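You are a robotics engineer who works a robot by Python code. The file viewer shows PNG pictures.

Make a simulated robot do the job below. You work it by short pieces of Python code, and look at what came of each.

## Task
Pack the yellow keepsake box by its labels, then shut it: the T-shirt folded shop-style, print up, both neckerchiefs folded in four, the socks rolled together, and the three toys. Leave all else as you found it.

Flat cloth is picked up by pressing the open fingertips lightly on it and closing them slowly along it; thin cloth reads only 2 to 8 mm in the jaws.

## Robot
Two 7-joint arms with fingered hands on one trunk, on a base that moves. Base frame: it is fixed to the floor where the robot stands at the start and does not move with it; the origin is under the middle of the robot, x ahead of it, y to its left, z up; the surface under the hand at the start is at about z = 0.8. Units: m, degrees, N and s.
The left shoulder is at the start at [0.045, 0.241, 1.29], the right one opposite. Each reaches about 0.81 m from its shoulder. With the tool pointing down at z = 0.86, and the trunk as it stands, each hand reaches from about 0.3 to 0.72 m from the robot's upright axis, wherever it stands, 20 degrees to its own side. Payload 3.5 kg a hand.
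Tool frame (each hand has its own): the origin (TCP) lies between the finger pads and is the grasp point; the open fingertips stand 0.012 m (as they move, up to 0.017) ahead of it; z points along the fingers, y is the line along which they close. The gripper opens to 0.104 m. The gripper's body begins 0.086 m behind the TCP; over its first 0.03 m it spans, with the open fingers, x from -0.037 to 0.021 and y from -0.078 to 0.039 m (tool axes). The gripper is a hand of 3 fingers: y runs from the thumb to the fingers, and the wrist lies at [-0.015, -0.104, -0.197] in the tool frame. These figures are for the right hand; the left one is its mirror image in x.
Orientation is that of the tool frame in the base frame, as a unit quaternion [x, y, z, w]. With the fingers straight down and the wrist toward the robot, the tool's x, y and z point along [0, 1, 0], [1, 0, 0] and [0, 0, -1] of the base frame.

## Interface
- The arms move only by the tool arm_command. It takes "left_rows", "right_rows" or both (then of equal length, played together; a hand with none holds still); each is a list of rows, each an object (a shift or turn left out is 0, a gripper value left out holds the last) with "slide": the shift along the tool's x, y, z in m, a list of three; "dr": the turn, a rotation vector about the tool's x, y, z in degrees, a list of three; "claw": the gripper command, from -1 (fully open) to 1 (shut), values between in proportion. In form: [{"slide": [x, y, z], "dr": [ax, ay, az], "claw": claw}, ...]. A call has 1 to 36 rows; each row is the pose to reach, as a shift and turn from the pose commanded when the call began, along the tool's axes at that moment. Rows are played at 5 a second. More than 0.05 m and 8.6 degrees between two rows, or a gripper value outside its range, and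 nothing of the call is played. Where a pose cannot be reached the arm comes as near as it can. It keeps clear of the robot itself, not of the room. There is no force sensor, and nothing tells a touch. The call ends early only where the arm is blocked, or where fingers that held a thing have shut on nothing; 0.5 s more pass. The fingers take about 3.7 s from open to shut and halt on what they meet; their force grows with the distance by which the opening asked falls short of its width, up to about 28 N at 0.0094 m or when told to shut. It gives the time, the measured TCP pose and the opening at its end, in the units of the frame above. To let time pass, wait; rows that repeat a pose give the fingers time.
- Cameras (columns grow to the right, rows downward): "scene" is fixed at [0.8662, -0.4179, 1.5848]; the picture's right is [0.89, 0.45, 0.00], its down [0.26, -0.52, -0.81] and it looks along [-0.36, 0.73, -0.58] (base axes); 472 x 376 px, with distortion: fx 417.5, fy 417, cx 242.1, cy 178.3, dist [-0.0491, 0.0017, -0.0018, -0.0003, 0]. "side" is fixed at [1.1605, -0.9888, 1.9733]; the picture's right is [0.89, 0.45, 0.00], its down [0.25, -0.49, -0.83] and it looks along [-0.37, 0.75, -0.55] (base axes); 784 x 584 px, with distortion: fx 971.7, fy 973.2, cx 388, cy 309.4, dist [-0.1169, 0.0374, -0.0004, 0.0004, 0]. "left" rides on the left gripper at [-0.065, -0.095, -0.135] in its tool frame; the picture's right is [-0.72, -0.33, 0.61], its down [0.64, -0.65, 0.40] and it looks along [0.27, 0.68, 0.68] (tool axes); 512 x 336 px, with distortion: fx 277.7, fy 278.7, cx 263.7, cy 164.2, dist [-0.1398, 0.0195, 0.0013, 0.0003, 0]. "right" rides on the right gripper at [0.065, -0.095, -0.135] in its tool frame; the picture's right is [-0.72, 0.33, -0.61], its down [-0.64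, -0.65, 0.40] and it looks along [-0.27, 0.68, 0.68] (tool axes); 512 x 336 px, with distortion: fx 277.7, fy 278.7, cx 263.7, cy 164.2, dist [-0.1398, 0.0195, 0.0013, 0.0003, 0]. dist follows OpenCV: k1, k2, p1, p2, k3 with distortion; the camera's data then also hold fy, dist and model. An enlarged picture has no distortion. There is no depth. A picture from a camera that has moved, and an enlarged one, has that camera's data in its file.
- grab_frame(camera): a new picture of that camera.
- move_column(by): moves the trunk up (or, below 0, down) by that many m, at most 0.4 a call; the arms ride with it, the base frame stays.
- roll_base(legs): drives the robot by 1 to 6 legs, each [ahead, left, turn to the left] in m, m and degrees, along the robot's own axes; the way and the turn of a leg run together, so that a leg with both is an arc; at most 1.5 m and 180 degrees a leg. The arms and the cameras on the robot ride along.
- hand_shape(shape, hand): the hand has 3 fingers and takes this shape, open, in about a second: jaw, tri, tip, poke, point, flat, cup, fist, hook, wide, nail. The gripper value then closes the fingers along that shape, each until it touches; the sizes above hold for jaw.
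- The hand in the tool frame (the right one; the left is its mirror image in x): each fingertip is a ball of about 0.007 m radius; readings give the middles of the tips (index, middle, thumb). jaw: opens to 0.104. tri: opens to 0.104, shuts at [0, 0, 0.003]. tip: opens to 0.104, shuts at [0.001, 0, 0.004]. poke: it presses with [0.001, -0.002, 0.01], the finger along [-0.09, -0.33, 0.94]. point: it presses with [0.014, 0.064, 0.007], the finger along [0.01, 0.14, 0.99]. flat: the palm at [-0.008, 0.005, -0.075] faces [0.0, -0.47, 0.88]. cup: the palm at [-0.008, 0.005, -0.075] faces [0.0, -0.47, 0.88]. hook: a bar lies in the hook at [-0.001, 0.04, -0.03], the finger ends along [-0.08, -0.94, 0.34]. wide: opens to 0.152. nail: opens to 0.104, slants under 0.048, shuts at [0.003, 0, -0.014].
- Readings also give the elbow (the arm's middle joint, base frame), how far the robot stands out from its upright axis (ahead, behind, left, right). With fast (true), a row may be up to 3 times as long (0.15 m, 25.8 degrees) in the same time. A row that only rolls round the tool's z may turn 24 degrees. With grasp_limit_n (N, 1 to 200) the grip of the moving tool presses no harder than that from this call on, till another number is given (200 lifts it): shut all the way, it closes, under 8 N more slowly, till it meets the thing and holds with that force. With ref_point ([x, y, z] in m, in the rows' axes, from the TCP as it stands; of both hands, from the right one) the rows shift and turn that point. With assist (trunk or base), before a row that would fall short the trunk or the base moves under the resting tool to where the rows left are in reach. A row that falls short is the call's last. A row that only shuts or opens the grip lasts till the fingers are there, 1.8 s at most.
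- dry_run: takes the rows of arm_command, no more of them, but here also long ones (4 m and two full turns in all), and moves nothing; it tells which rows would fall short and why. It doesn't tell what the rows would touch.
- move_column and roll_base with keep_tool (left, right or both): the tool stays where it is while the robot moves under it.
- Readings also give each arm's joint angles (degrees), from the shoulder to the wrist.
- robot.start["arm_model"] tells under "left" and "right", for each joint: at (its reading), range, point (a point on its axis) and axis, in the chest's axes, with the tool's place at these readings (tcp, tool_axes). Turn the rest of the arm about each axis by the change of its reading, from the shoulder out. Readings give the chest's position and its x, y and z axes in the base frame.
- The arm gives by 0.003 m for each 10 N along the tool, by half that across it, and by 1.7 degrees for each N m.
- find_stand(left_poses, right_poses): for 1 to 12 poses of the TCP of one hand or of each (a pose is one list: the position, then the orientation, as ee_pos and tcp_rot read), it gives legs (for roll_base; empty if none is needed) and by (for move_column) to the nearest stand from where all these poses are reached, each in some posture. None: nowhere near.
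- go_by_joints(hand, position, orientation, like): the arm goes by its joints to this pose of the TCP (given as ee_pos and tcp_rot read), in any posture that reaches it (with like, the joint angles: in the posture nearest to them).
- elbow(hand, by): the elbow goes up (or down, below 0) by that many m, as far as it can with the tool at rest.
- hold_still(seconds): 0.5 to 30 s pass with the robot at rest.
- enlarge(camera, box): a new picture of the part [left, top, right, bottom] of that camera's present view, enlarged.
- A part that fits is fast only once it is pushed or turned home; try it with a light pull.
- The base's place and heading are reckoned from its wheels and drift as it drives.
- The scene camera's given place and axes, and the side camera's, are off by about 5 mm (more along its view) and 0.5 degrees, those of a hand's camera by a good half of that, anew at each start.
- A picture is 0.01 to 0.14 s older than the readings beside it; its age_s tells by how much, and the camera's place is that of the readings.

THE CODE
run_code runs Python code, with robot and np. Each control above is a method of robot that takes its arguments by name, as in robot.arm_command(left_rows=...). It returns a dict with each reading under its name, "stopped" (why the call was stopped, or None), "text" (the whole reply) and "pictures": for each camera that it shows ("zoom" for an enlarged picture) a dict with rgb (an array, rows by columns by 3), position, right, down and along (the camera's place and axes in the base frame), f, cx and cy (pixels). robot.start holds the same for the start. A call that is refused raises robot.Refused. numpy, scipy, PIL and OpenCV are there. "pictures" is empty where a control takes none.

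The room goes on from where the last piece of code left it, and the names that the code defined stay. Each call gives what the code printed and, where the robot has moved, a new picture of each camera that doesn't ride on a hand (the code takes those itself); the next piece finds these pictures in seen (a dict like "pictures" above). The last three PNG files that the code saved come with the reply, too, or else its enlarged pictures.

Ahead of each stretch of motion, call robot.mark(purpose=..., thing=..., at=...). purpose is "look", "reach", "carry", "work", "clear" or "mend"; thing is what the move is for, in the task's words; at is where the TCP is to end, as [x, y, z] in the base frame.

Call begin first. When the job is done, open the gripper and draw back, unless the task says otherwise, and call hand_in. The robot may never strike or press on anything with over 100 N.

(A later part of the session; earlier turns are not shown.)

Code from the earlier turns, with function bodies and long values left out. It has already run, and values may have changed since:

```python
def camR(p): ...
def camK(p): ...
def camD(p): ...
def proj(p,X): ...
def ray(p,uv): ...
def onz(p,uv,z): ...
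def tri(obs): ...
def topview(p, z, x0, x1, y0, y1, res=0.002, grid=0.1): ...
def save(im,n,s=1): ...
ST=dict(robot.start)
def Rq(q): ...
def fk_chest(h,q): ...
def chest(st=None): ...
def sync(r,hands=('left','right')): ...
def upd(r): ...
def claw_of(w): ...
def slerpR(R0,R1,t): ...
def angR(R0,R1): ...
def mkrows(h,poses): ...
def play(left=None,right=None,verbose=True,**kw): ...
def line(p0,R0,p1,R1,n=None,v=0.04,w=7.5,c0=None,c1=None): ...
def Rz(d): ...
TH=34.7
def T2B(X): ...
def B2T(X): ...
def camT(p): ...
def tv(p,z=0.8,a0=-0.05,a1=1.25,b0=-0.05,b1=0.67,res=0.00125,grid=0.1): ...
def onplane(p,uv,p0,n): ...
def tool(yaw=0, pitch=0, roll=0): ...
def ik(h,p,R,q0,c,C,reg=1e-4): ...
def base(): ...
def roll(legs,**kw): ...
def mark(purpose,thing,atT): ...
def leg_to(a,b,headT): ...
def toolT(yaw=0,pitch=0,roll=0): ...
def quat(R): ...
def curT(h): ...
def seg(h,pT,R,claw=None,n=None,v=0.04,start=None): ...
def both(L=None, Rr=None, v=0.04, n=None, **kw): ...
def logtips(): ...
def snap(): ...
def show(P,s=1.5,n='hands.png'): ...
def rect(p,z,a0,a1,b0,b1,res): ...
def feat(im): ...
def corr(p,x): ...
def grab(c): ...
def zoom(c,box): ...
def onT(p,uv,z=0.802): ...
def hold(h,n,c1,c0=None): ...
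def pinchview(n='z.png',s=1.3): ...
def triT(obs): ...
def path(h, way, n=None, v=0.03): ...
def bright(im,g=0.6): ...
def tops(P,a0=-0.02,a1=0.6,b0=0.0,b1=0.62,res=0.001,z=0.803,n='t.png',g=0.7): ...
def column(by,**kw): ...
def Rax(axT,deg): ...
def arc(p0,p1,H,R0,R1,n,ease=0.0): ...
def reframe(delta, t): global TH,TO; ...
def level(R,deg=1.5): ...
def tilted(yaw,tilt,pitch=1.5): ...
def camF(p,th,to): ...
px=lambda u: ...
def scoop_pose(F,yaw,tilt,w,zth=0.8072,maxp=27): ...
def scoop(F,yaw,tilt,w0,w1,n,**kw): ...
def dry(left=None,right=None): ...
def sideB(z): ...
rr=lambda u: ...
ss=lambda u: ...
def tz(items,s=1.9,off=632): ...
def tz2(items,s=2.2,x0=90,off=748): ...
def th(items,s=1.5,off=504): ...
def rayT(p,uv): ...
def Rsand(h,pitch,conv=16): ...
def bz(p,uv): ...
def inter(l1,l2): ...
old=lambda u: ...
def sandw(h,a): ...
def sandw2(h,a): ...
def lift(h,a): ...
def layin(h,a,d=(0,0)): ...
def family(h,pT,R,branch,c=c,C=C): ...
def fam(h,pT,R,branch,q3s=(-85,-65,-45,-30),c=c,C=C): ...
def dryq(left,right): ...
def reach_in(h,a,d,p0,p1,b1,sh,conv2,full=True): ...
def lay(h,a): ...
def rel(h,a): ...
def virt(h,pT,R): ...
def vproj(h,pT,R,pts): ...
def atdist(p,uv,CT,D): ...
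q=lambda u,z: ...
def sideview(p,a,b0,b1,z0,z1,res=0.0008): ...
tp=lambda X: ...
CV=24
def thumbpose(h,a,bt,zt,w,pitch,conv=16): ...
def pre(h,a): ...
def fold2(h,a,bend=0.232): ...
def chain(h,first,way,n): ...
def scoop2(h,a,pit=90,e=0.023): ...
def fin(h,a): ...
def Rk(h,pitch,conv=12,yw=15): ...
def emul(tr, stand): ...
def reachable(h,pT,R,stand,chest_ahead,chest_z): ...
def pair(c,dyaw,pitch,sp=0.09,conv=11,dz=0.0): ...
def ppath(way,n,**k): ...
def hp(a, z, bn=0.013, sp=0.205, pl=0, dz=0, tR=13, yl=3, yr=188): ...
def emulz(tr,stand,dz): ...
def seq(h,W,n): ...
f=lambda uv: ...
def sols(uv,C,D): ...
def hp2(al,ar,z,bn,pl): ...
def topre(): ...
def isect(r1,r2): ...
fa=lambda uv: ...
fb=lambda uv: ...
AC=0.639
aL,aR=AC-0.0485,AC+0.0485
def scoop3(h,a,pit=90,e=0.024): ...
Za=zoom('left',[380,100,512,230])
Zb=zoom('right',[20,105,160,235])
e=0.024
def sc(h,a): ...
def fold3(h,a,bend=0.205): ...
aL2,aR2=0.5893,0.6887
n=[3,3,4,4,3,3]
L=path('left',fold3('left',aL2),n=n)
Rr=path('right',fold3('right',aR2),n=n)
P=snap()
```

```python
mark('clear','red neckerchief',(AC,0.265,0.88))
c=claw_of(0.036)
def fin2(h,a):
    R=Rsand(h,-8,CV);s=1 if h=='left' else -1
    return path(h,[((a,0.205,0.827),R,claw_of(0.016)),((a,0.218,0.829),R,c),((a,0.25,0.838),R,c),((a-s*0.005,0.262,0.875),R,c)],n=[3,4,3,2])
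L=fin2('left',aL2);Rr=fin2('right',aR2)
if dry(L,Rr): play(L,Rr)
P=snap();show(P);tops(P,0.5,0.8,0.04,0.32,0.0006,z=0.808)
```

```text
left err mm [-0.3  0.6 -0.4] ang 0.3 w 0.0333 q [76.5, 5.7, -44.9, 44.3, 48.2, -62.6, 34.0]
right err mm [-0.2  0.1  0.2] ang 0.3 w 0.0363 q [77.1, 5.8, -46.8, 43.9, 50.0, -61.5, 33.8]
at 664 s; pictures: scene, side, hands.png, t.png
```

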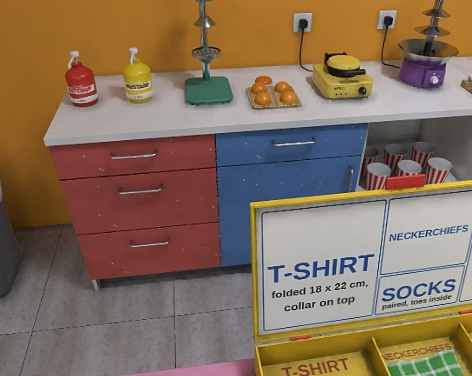

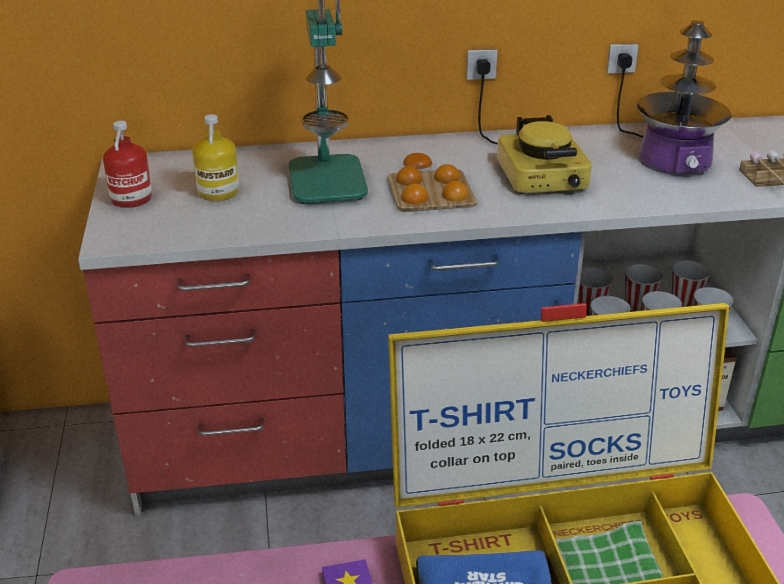

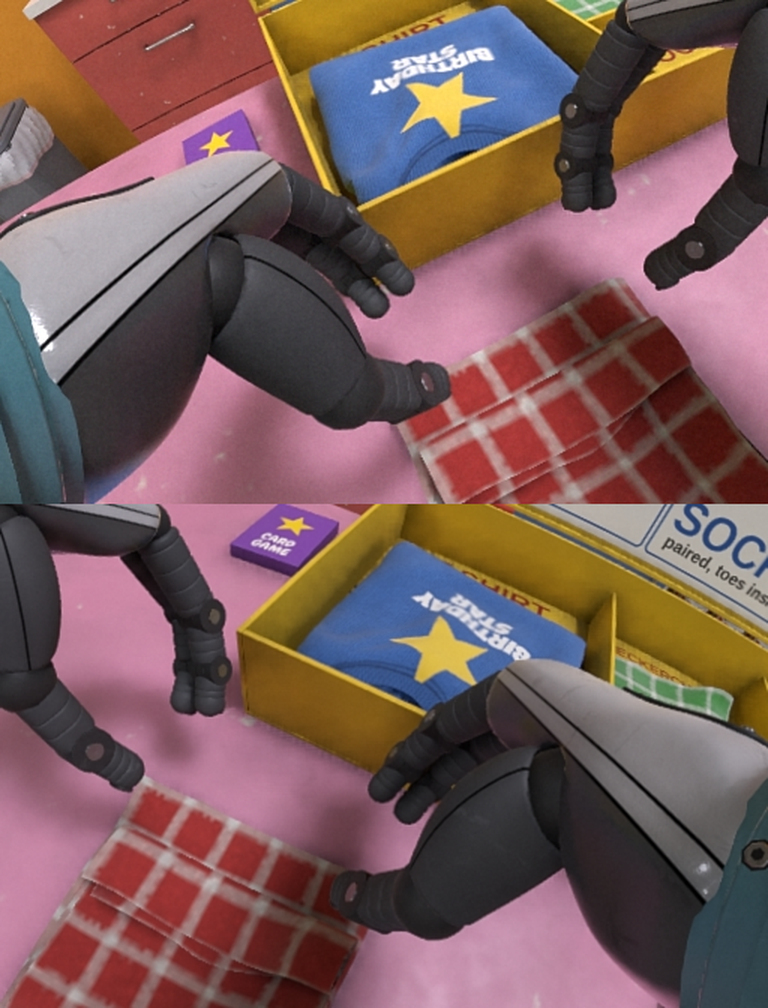

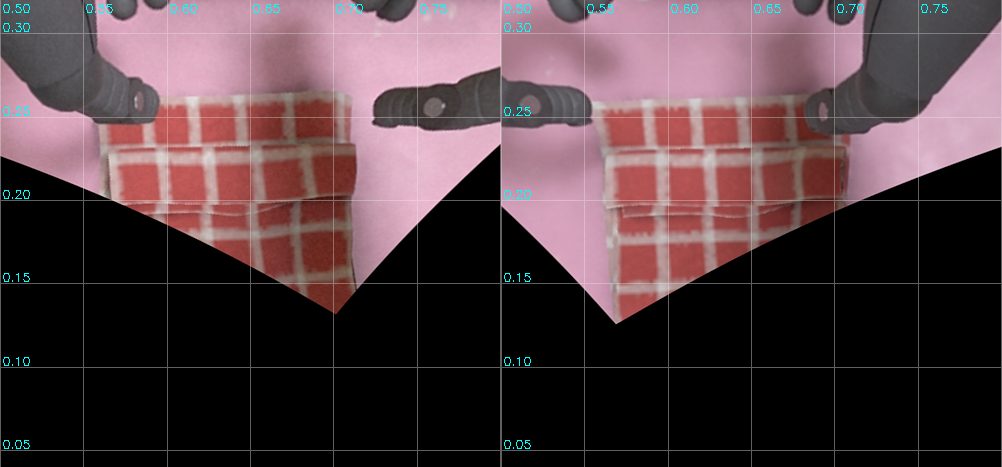

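```python
mark('reach','red neckerchief',(0.685,0.122,0.86))
c=claw_of(0.05)
L=path('left',[((0.585,0.112,0.865),Rk('left',12,11),c)],n=[7]);Rr=path('right',[((0.686,0.122,0.862),Rk('right',4,10),c)],n=[7])
if dry(L,Rr): play(L,Rr)
P=snap();show(P);tops(P,0.5,0.8,0.04,0.32,0.0006,z=0.81)
```

```text
left err mm [-0.3  0.5 -0.9] ang 0.1 w 0.0481 q [53.1, 28.6, -53.8, 109.3, 24.7, -67.4, 50.0]
right err mm [-0.3 -0.3  0.1] ang 0.2 w 0.0488 q [60.8, 25.2, -57.2, 101.0, 33.9, -71.6, 48.0]
at 666 s; pictures: scene, side, hands.png, t.png
```

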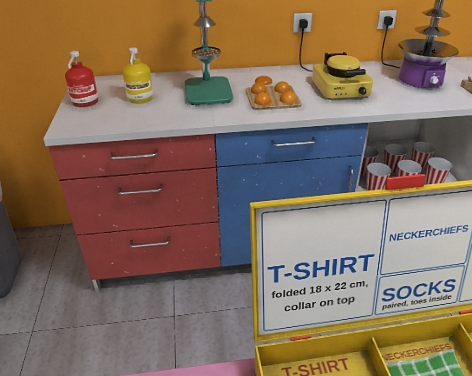

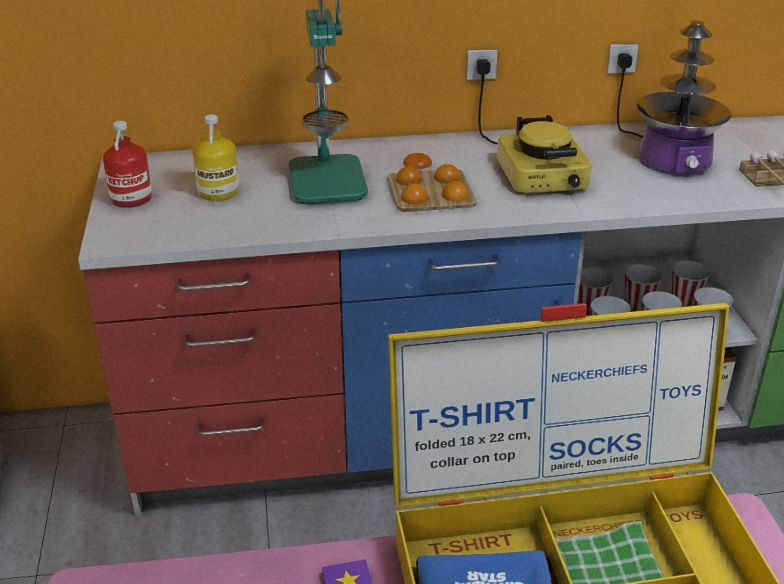

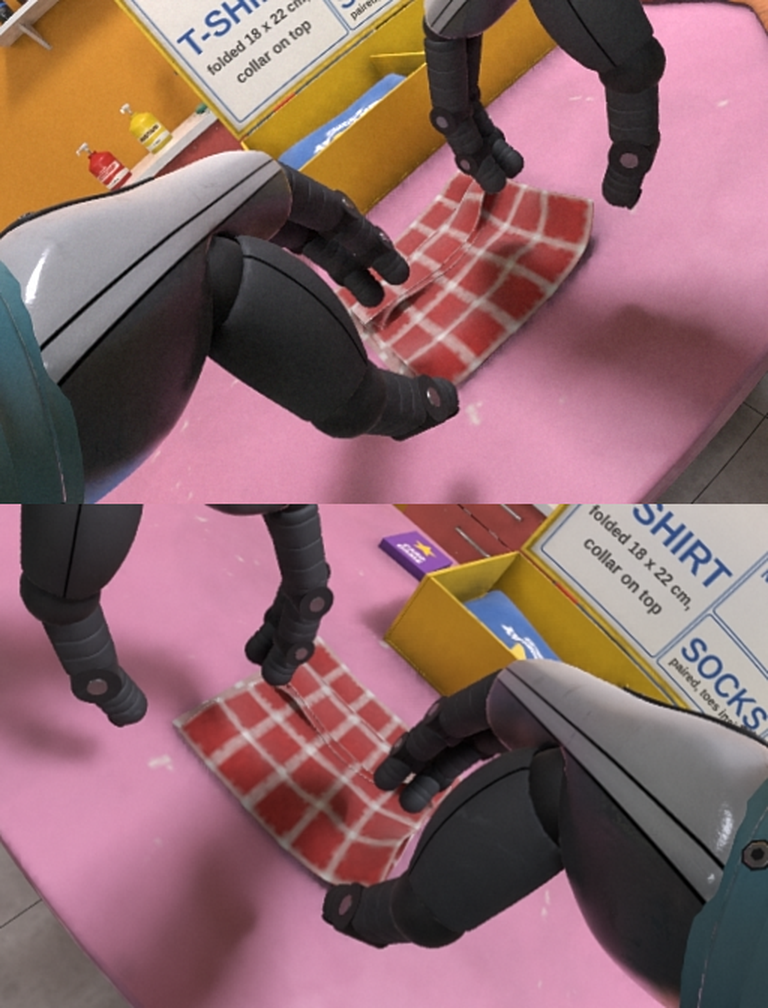

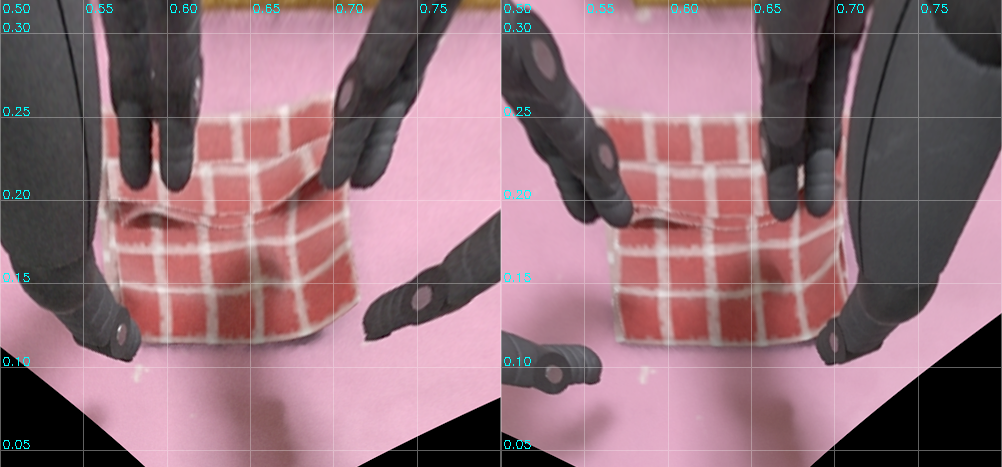

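```python
th([('s4',(575,258),(322,880)),('s3',(549,300),(275,835)),('s2',(513,332),(243,800))])
mark('reach','red neckerchief',(0.684,0.126,0.8145))
R8=Rk('right',7,10)
Rr=path('right',[((0.684,0.124,0.8145),R8,c),((0.684,0.127,0.8135),R8,1.0)],n=[4,8])
L=path('left',[((0.589,0.102,0.845),Rk('left',14,11),c)],n=[4])
if dry(L,Rr): play(L,Rr,grasp_limit_n=10)
Rr=hold('right',1,1.0);play(None,Rr)
logtips();pinchview()
```

```text
s4 [0.683 0.124 0.799] [0.0029 0.0029]
s3 [0.65  0.116 0.807] [0.0005 0.0005]
s2 [0.625 0.117 0.806] [0. 0.]
left err mm [-0.6  0.6 -0.9] ang 0.4 w 0.0481 q [48.9, 28.9, -54.8, 110.7, 18.4, -64.3, 51.9]
right err mm [ 0.1  0.2 -0.2] ang 0.2 w 0.0096 q [55.1, 24.9, -58.8, 97.4, 26.7, -62.4, 48.0]
STOPPED stopped in row 1 (right hand): the held thing left the tool; the commanded pose is now the measured one
clock: 671.9
left_ee_pos: [0.9589, -0.394, 0.8441]
left_tcp_rot: [-0.172, 0.973, 0.138, 0.068]
left_gripper_width: 0.0481
left_shape: jaw
left_fingertips: [[-0.0053, 0.0318, 0.0037], [0.0112, 0.0316, 0.0041], [0.0001, -0.0323, 0.0031]]
left_joint angles: [48.9, 28.9, -54.8, 110.7, 18.4, -64.3, 51.9]
left_elbow: [0.867, -0.805, 0.941]
right_ee_pos: [1.0208, -0.3175, 0.8155]
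right_tcp_rot: [-0.435, 0.894, 0.02, -0.104]
right_gripper_width: 0.0
right_shape: jaw
right_fingertips: [[0.0073, 0.0047, 0.0039], [-0.0107, 0.0007, 0.0042], [-0.0008, -0.003, 0.0027]]
right_joint angles: [55.3, 24.9, -58.7, 97.5, 26.9, -62.7, 48.0]
right_elbow: [1.428, -0.367, 0.956]
right joints allow a turn about the tool's z of: [130.0, -110.0]
trunk travel left (down, up): [-0.243, 0.511]
robot x, y, heading: [1.3199, -0.8123, 126.0]
stands out: [0.62, 0.24, 0.44, 0.42]
chest position: [1.2836, -0.7571, 1.1491]
chest axes: [[-0.5766, 0.7975, -0.1774], [-0.8104, -0.5859, 0.0], [-0.104, 0.1438, 0.9841]]
stopped in row 1 (right hand): the held thing left the tool; the commanded pose is now the measured one
left 0.04 0.0481 [[-0.0053, 0.0318, 0.0037], [0.0112, 0.0316, 0.0041], [0.0001, -0.0323, 0.0031]]
right 1.0 0.0 [[0.0073, 0.0047, 0.0039], [-0.0107, 0.0007, 0.0042], [-0.0008, -0.003, 0.0027]]
at 672 s; pictures: scene, side, z.png
```

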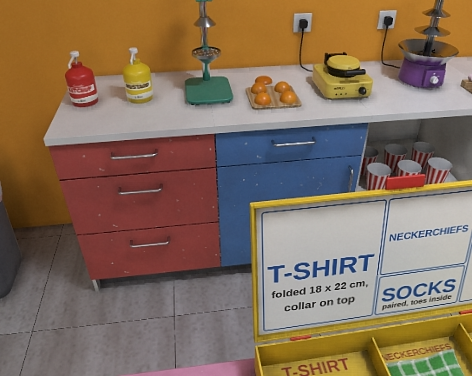

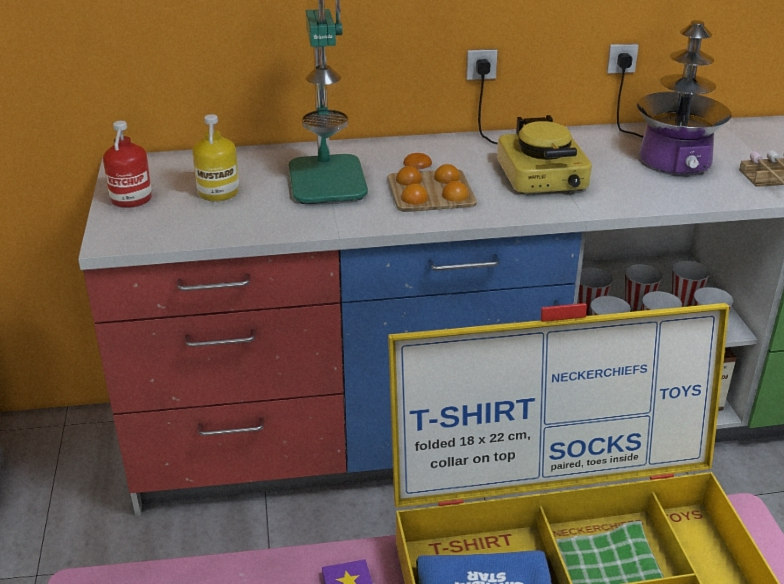

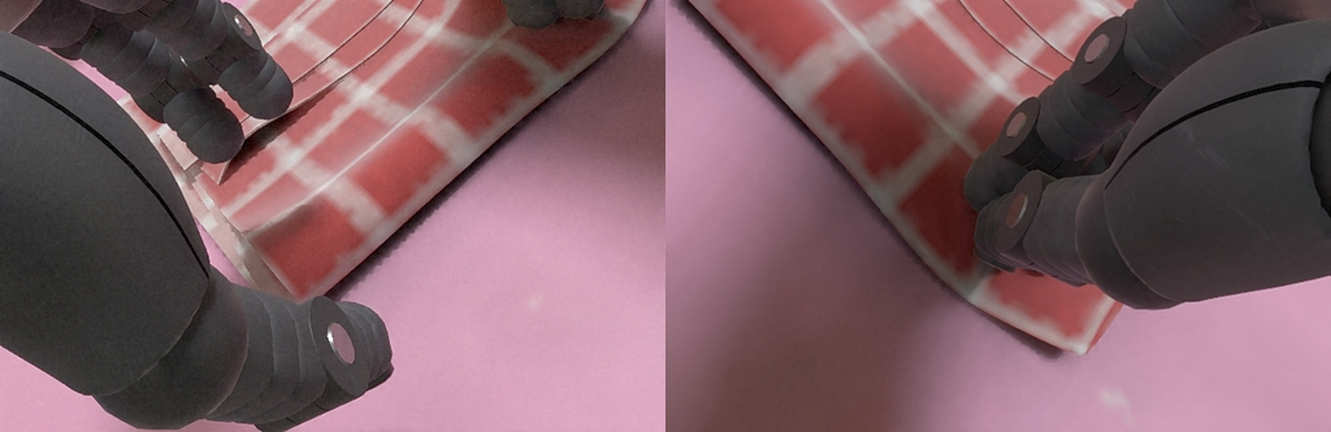

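```python
mark('mend','red neckerchief',(0.70,0.10,0.85))
c=claw_of(0.046)
Rr=path('right',[((0.684,0.127,0.835),R8,1.0),((0.715,0.095,0.85),Rk('right',16,10),c)],n=[2,6])
if dry(None,Rr): play(None,Rr)
P=snap();show(P);tops(P,0.5,0.8,0.04,0.32,0.0006,z=0.81)
Za=zoom('left',[270,90,450,270]);Zb=zoom('right',[70,110,290,280]);save(bright(np.hstack([Za['rgb'],Zb['rgb']]),0.7),'a.png',1.5)
```

```text
right err mm [-0.4 -0.4 -0.5] ang 0.2 w 0.0411 q [48.3, 34.9, -55.2, 115.0, 18.9, -61.5, 52.9]
at 674 s; pictures: scene, side, hands.png, t.png, a.png
```

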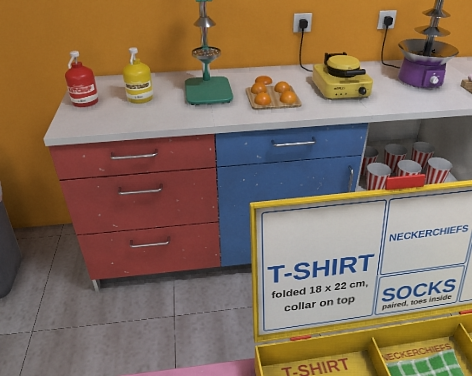

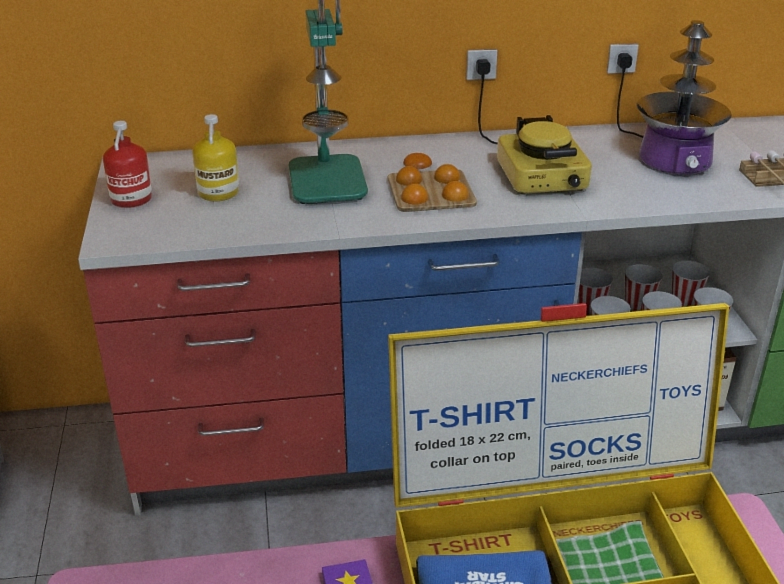

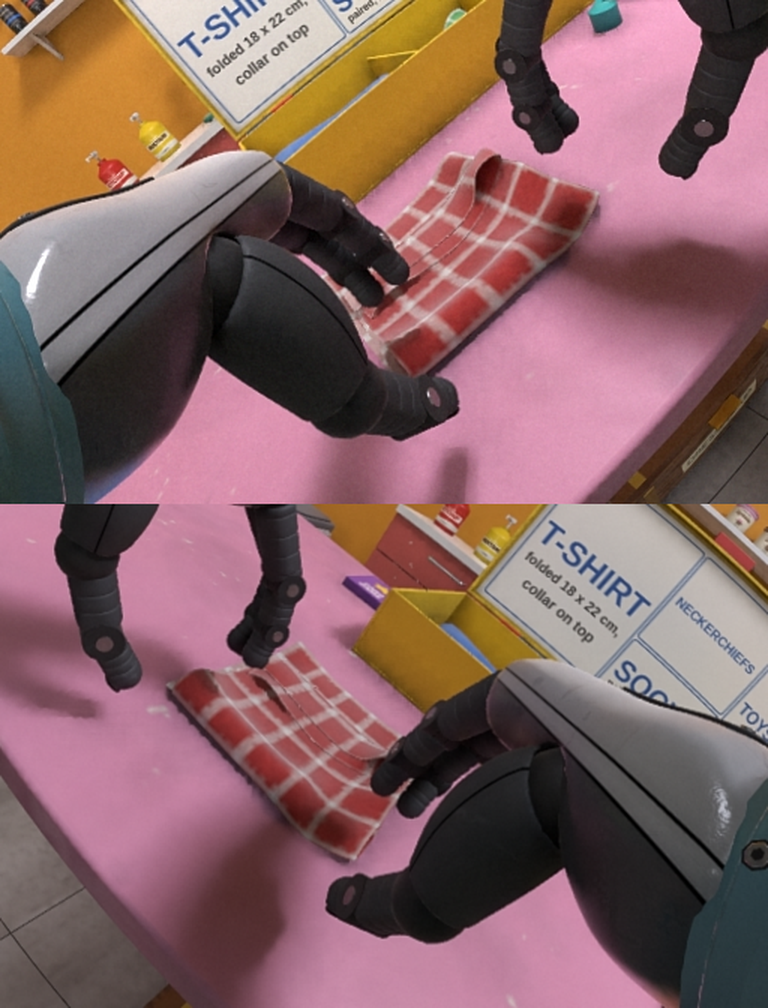

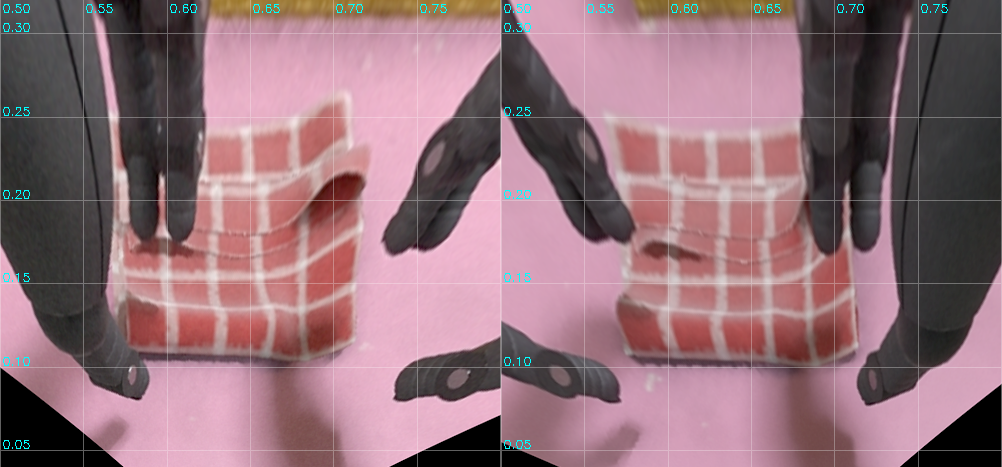

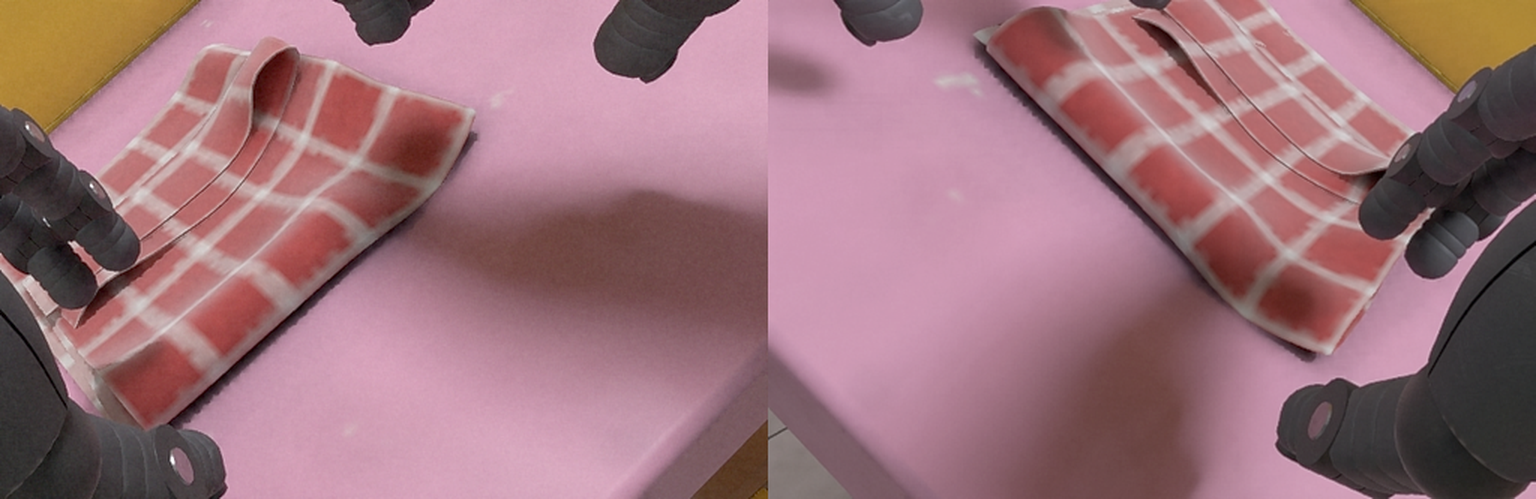

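```python
for n_,u,v in [('corner',(473,110),(1328,352)),('s4',(432,188),(1243,310)),('s3',(355,245),(1184,240)),('s2',(291,301),(1120,172)),('s1',(212,368),(1060,106)),('cL',(148,428),(990,47)),('x44',(372,165),(1295,255)),('x34',(318,200),(1226,203)),('x24',(245,265),(1160,135)),('x14',(162,325),(1090,68)),('x54',(393,92),(1380,280))]:
    X,e=triT([(Za,np.array(u)/1.5),(Zb,(np.array(v)-[768,0])/1.5)]);print(n_,X.round(4),e)
```

```text
corner [0.7139 0.1167 0.8071] [0.0011 0.0011]
s4 [0.6874 0.1116 0.8007] [0.0008 0.0008]
s3 [0.6596 0.1166 0.8   ] [0.0009 0.0009]
s2 [0.6327 0.1138 0.8048] [0.0007 0.0007]
s1 [0.6026 0.1189 0.8021] [0.0003 0.0003]
cL [0.5774 0.1138 0.8063] [0.0012 0.0012]
x44 [0.6858 0.1357 0.805 ] [0.0019 0.0019]
x34 [0.661  0.1271 0.8133] [0.0014 0.0014]
x24 [0.6311 0.1288 0.8132] [0.001 0.001]
x14 [0.6002 0.13   0.8148] [0.0027 0.0027]
x54 [0.7111 0.1478 0.8112] [0.0019 0.0019]
at 674 s; pictures: none, as the robot has not moved
```

```python
def fingerpose(h,a,bf,zf,w,pitch,conv=10):
    R=Rk(h,pitch,conv);RT=Rz(-TH)@R;s=1 if h=='left' else -1
    tips=[RT@np.array([x*s,w/2+0.0075,0.004]) for x in(-0.006,0.011)]
    m=(tips[0]+tips[1])/2;lo=min(t[2] for t in tips)
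    return (np.array([a-m[0],bf-m[1],zf-lo]),R,claw_of(w))
aF={'left':0.600,'right':0.690}
def slide(h):
    a=aF[h];w=0.04
    return [fingerpose(h,a,0.137,0.832,w,-6),fingerpose(h,a,0.136,0.8078,w,-6),fingerpose(h,a,0.072,0.8078,w,-2),fingerpose(h,a,0.05,0.8078,w,17),fingerpose(h,a,0.03,0.8078,w,38)]
n=[4,3,7,4,4]
L=path('left',slide('left'),n=n);Rr=path('right',slide('right'),n=n)
for p,R,_ in L[3::2]:
    RT=Rz(-TH)@R;print(B2T(p).round(3),(B2T(p)+RT@np.array([0,-0.028,0.003])).round(3))
def clos(h):
    a=aF[h];return [fingerpose(h,a,0.029,0.808,0.02,45),fingerpose(h,a,0.023,0.81,0.002,48)]
L2=chain('left',L,clos('left'),[4,4]);R2=chain('right',Rr,clos('right'),[4,4])
ok=dry(L+L2,Rr+R2);print(ok)
```

```text
[0.595 0.111 0.841] [0.588 0.083 0.841]
[0.595 0.11  0.825] [0.588 0.083 0.825]
[0.595 0.1   0.816] [0.588 0.073 0.816]
[0.595 0.082 0.816] [0.588 0.055 0.815]
[0.595 0.064 0.815] [0.588 0.036 0.814]
[0.595 0.045 0.815] [0.588 0.018 0.813]
[0.595 0.034 0.81 ] [0.588 0.007 0.803]
[0.595 0.023 0.805] [ 0.588 -0.002  0.794]
[0.595 0.014 0.8  ] [ 0.589 -0.008  0.785]
[0.595 0.006 0.795] [ 0.591 -0.014  0.776]
True
at 674 s; pictures: scene, side
```

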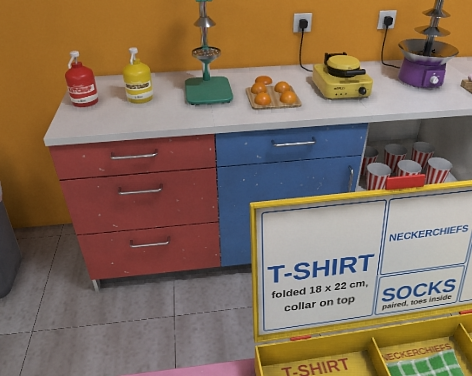

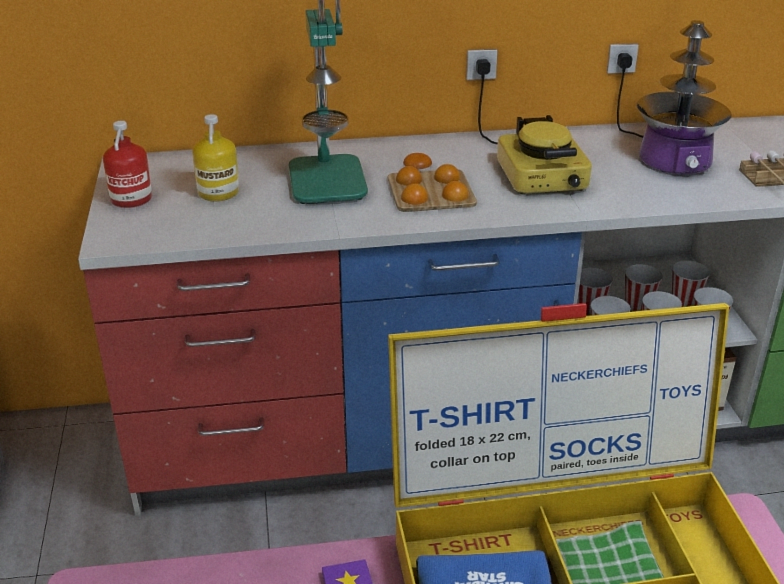

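```python
mark('mend','red neckerchief',(0.645,0.006,0.80))
play(L[:11],Rr[:11])
P=snap();show(P);tops(P,0.5,0.8,0.0,0.28,0.0006,z=0.806)
```

```text
left err mm [-0.9  0.9  1. ] ang 0.5 w 0.0411 q [53.5, 23.9, -56.1, 104.3, 31.7, -77.7, 49.1]
right err mm [-0.9  0.4  1.5] ang 0.6 w 0.0414 q [55.9, 27.6, -59.0, 105.0, 35.0, -74.6, 50.0]
at 677 s; pictures: scene, side, hands.png, t.png
```

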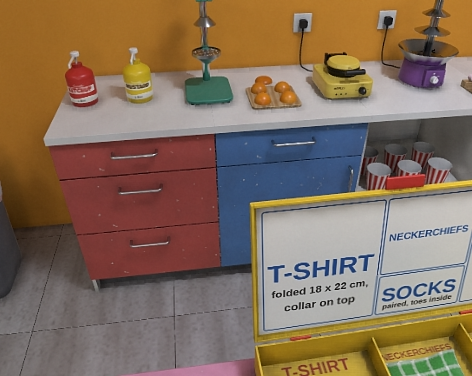

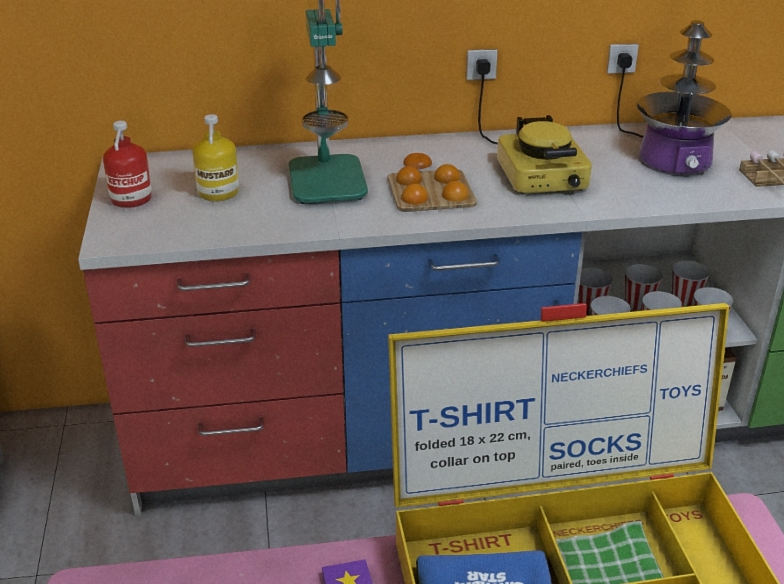

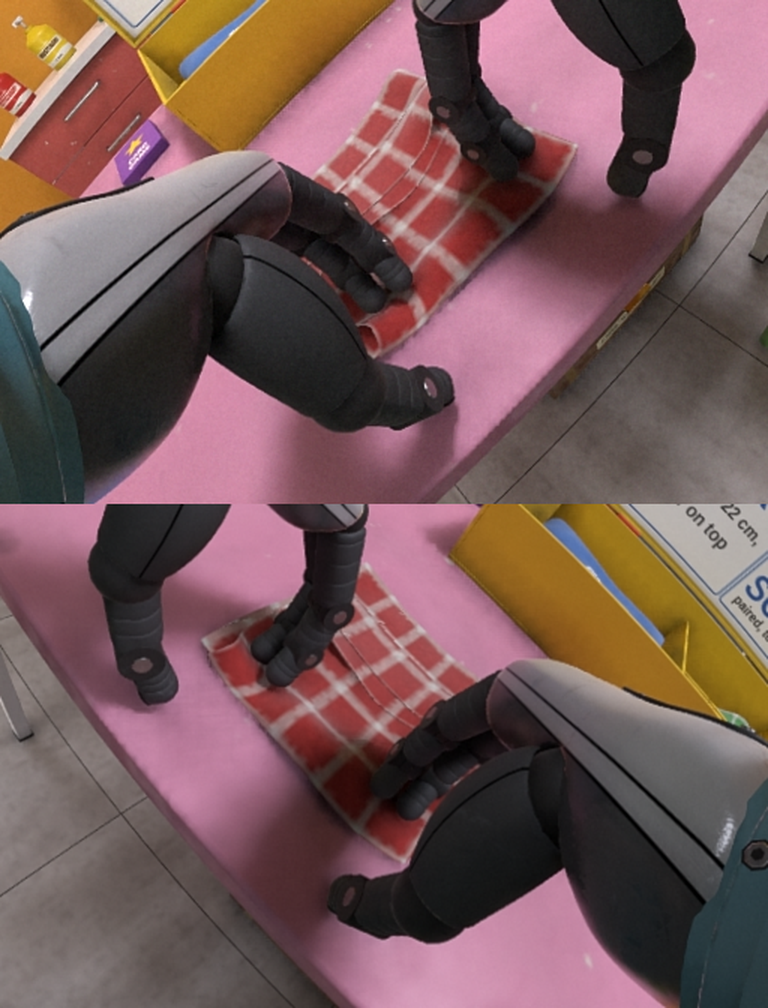

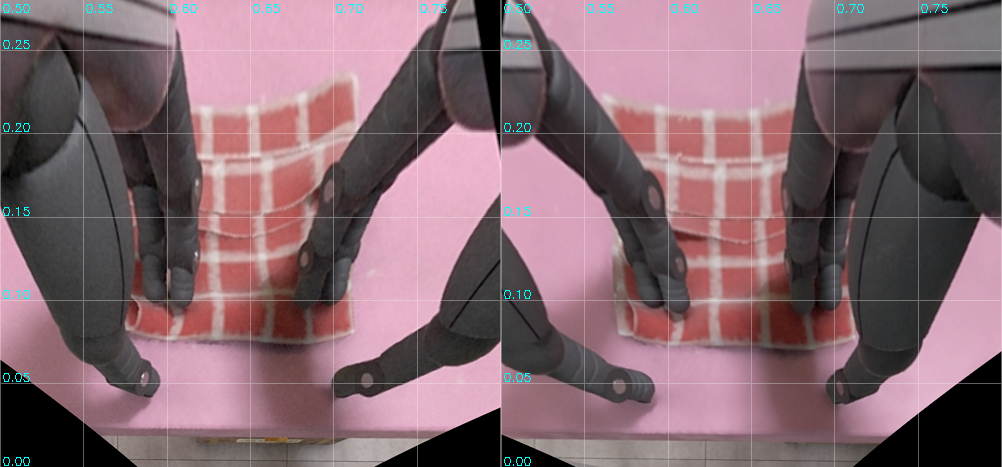

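```python
if dry(L[11:],Rr[11:]): play(L[11:],Rr[11:])
P=snap();show(P)
```

```text
left err mm [-1.3  1.4  0.9] ang 0.8 w 0.0403 q [19.7, 33.9, -60.1, 120.4, -41.1, -45.9, 77.2]
right err mm [-0.5  0.1  1.4] ang 0.3 w 0.0414 q [19.2, 36.9, -58.7, 121.4, -39.5, -43.0, 77.9]
at 680 s; pictures: scene, side, hands.png
```

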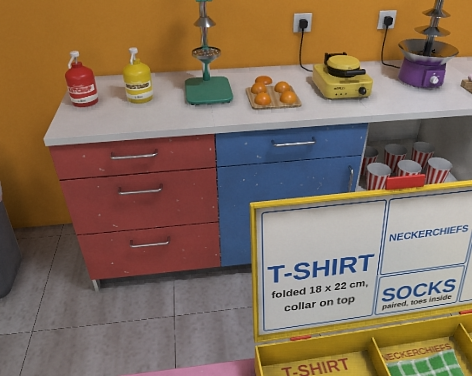

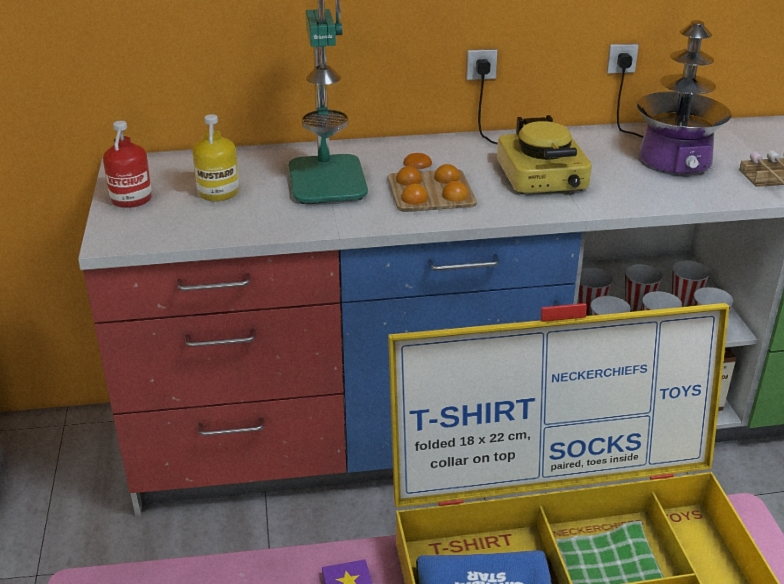

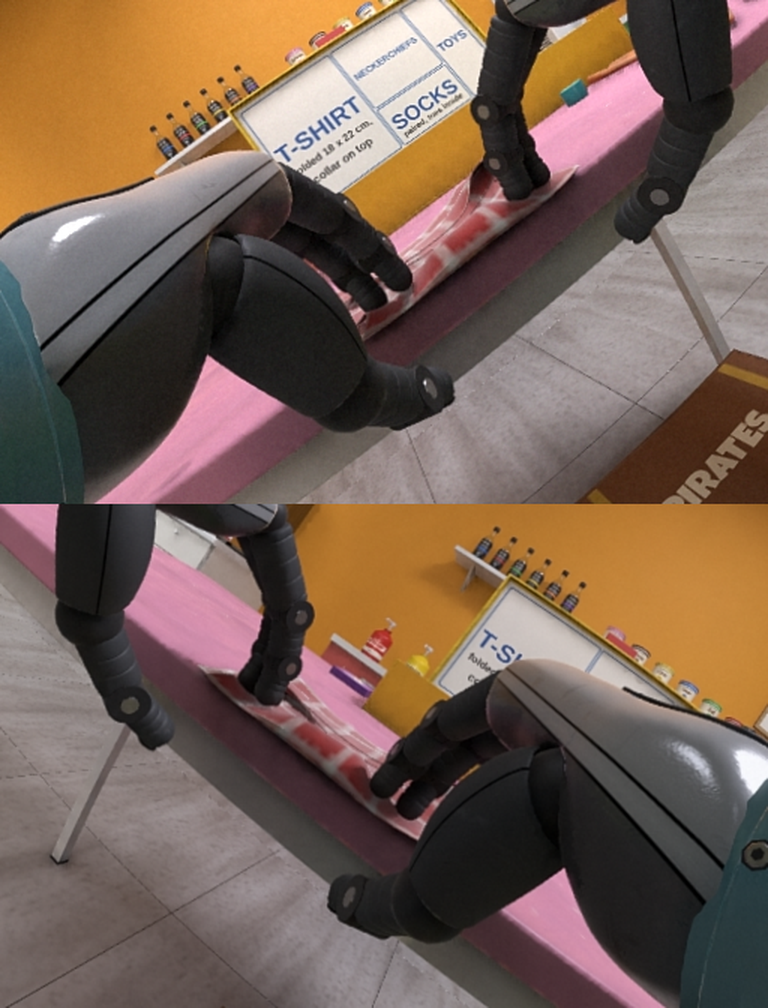

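```python
th([('cR',(578,165),(425,843))])
Za=zoom('left',[230,90,400,240]);Zb=zoom('right',[120,90,300,240]);save(bright(np.hstack([Za['rgb'],Zb['rgb']]),0.7),'a.png',1.5)
```

```text
cR [0.712 0.021 0.801] [0.0007 0.0007]
at 680 s; pictures: a.png
```

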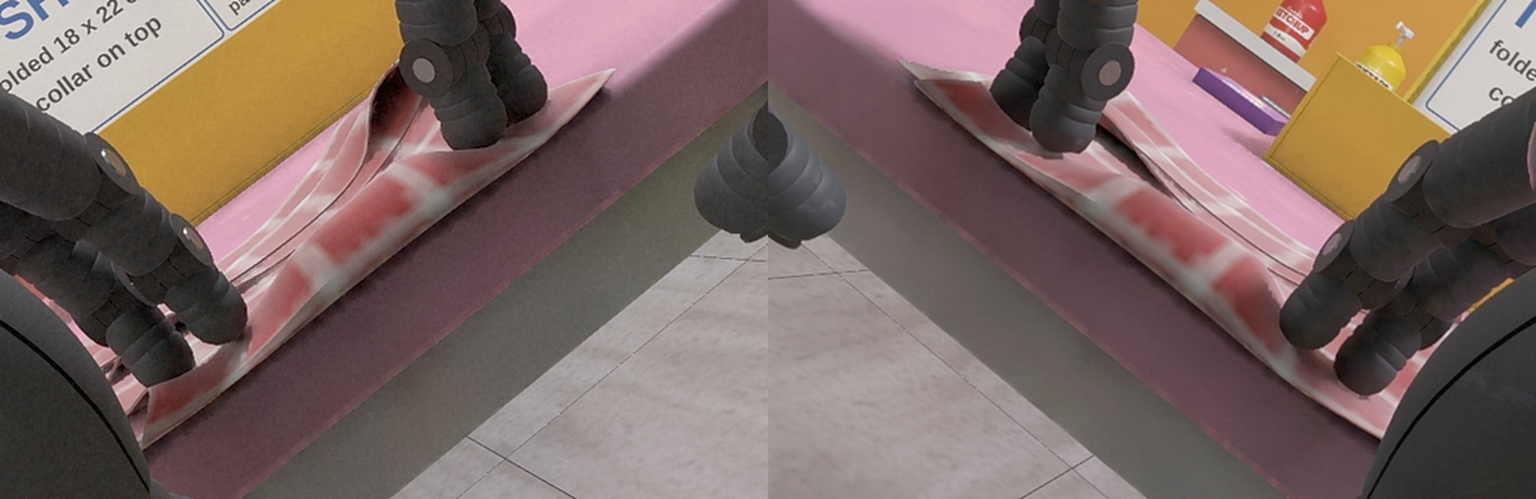

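```python
for n_,u,v in [('cR',(614,69),(1400,447)),('s3',(434,208),(1203,290)),('s2',(334,288),(1092,218)),('x3',(398,168),(1237,248)),('x2',(298,252),(1122,180)),('cL',(145,440),(916,82))]:
    X,e=triT([(Za,np.array(u)/1.5),(Zb,(np.array(v)-[768,0])/1.5)]);print(n_,X.round(4),e)
for h in('left','right'):
    RT=Rz(-TH)@Rq(ST[h+'_tcp_rot']);print(h,[(B2T(ST[h+'_ee_pos'])+RT@np.array(t)).round(4) for t in ST[h+'_fingertips']])
```

```text
cR [0.7132 0.0219 0.801 ] [0.0005 0.0005]
s3 [0.6591 0.0186 0.8024] [0.0002 0.0002]
s2 [0.6307 0.0151 0.802 ] [0.0012 0.0012]
x3 [0.6591 0.0227 0.8134] [0.0001 0.0001]
x2 [0.6298 0.0196 0.8117] [0.0012 0.0012]
cL [0.5814 0.0117 0.8025] [0.0008 0.0008]
left [array([0.6075, 0.0284, 0.8102]), array([0.5922, 0.0341, 0.8093]), array([ 0.59  , -0.0117,  0.7772])]
right [array([0.6815, 0.0273, 0.8111]), array([0.6969, 0.0344, 0.8095]), array([ 0.6993, -0.0136,  0.7774])]
at 680 s; pictures: none, as the robot has not moved
```

```python
def again(h,d):
    a=aF[h];w=0.04
    return [fingerpose(h,a,0.031,0.824,w,38),fingerpose(h,a,0.03+d,0.824,w,38),fingerpose(h,a,0.03+d,0.8073,w,38),fingerpose(h,a,0.029,0.8073,w,38)]
n=[2,2,2,4]
L=path('left',again('left',0.019),n=n);Rr=path('right',again('right',0.024),n=n)
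mark('mend','red neckerchief',(0.645,0.005,0.795))
if dry(L,Rr): play(L,Rr)
Za=zoom('left',[230,90,400,240]);Zb=zoom('right',[120,90,300,240]);save(bright(np.hstack([Za['rgb'],Zb['rgb']]),0.7),'a.png',1.5)
```

```text
left err mm [-1.2  1.5  0.5] ang 0.7 w 0.0403 q [19.0, 33.6, -59.6, 120.3, -41.3, -45.5, 76.8]
right err mm [-0.1  0.2  1.4] ang 0.4 w 0.0411 q [19.0, 37.0, -58.8, 121.4, -39.8, -43.0, 78.2]
at 682 s; pictures: scene, side, a.png
```

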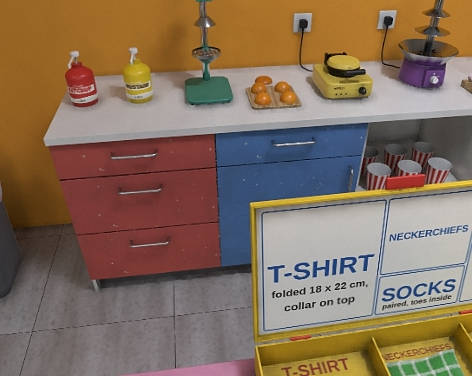

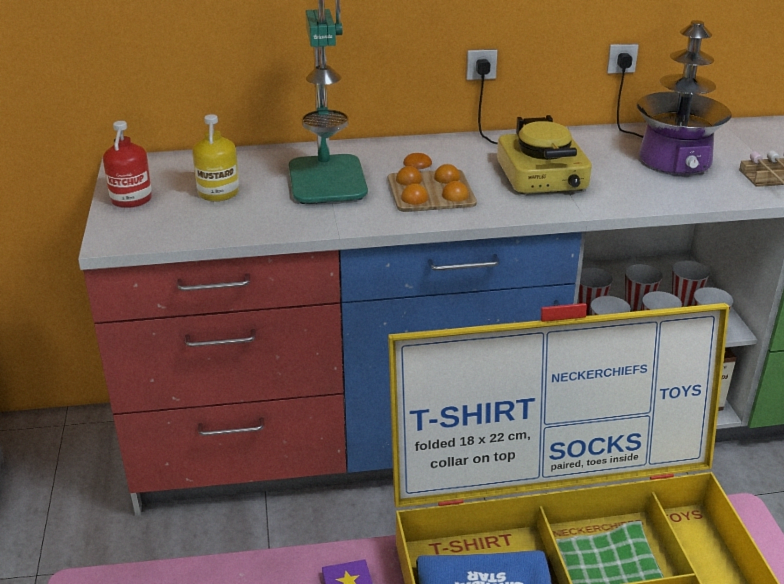

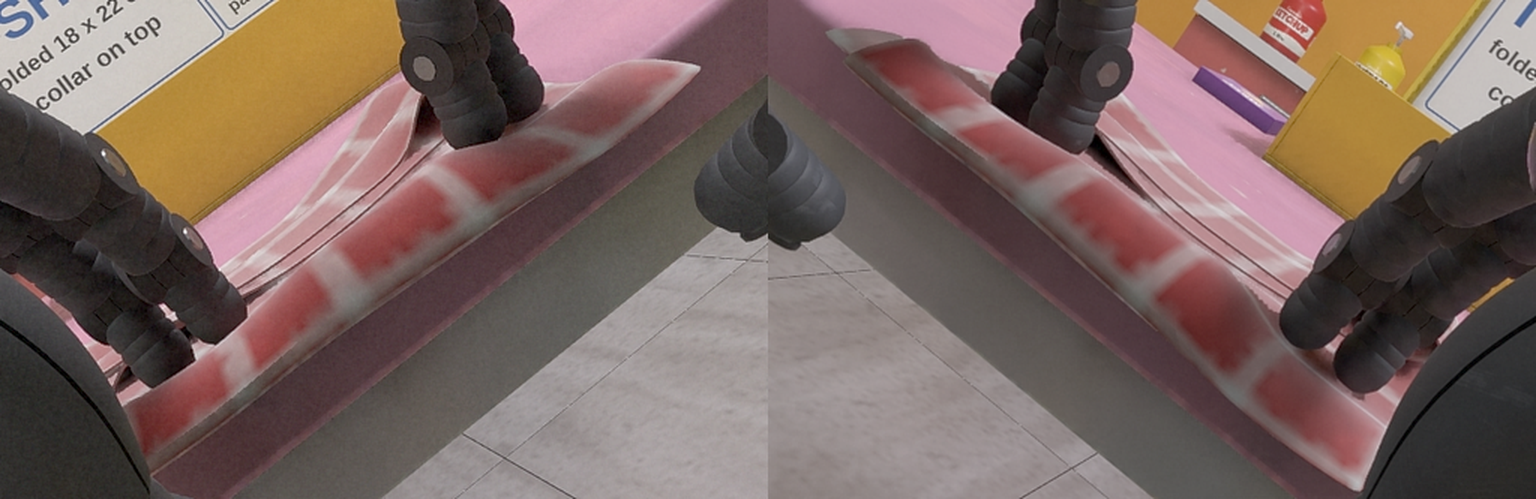

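```python
def clos(h):
    a=aF[h];return [fingerpose(h,a,0.028,0.808,0.022,45),fingerpose(h,a,0.021,0.811,0.002,48)]
L=path('left',clos('left'),n=[4,4]);Rr=path('right',clos('right'),n=[4,4])
L+=[(L[-1][0],L[-1][1],1.0)]*2;Rr+=[(Rr[-1][0],Rr[-1][1],1.0)]*2
mark('reach','red neckerchief',(0.645,0.014,0.807))
if dry(L,Rr): play(L,Rr,grasp_limit_n=9)
logtips();print(curT('left'),curT('right'))
P=snap();show(P)
```

```text
left err mm [-0.4  1.  -0.6] ang 0.6 w 0.0 q [14.5, 31.4, -56.8, 116.4, -60.9, -38.7, 88.4]
right err mm [ 0.  -0.7  0.9] ang 0.5 w 0.0037 q [12.5, 33.5, -53.6, 117.4, -60.9, -35.0, 90.0]
left 1.0 0.0 [[-0.0068, 0.0025, 0.0041], [0.0105, 0.0065, 0.0042], [-0.0009, -0.0128, 0.0041]]
right 1.0 0.0037 [[0.0055, 0.0058, 0.0053], [-0.0111, 0.0215, 0.0032], [-0.0019, -0.0074, 0.0028]]
[0.5994 0.0119 0.8086] [0.6906 0.0119 0.8086]
at 686 s; pictures: scene, side, hands.png
```

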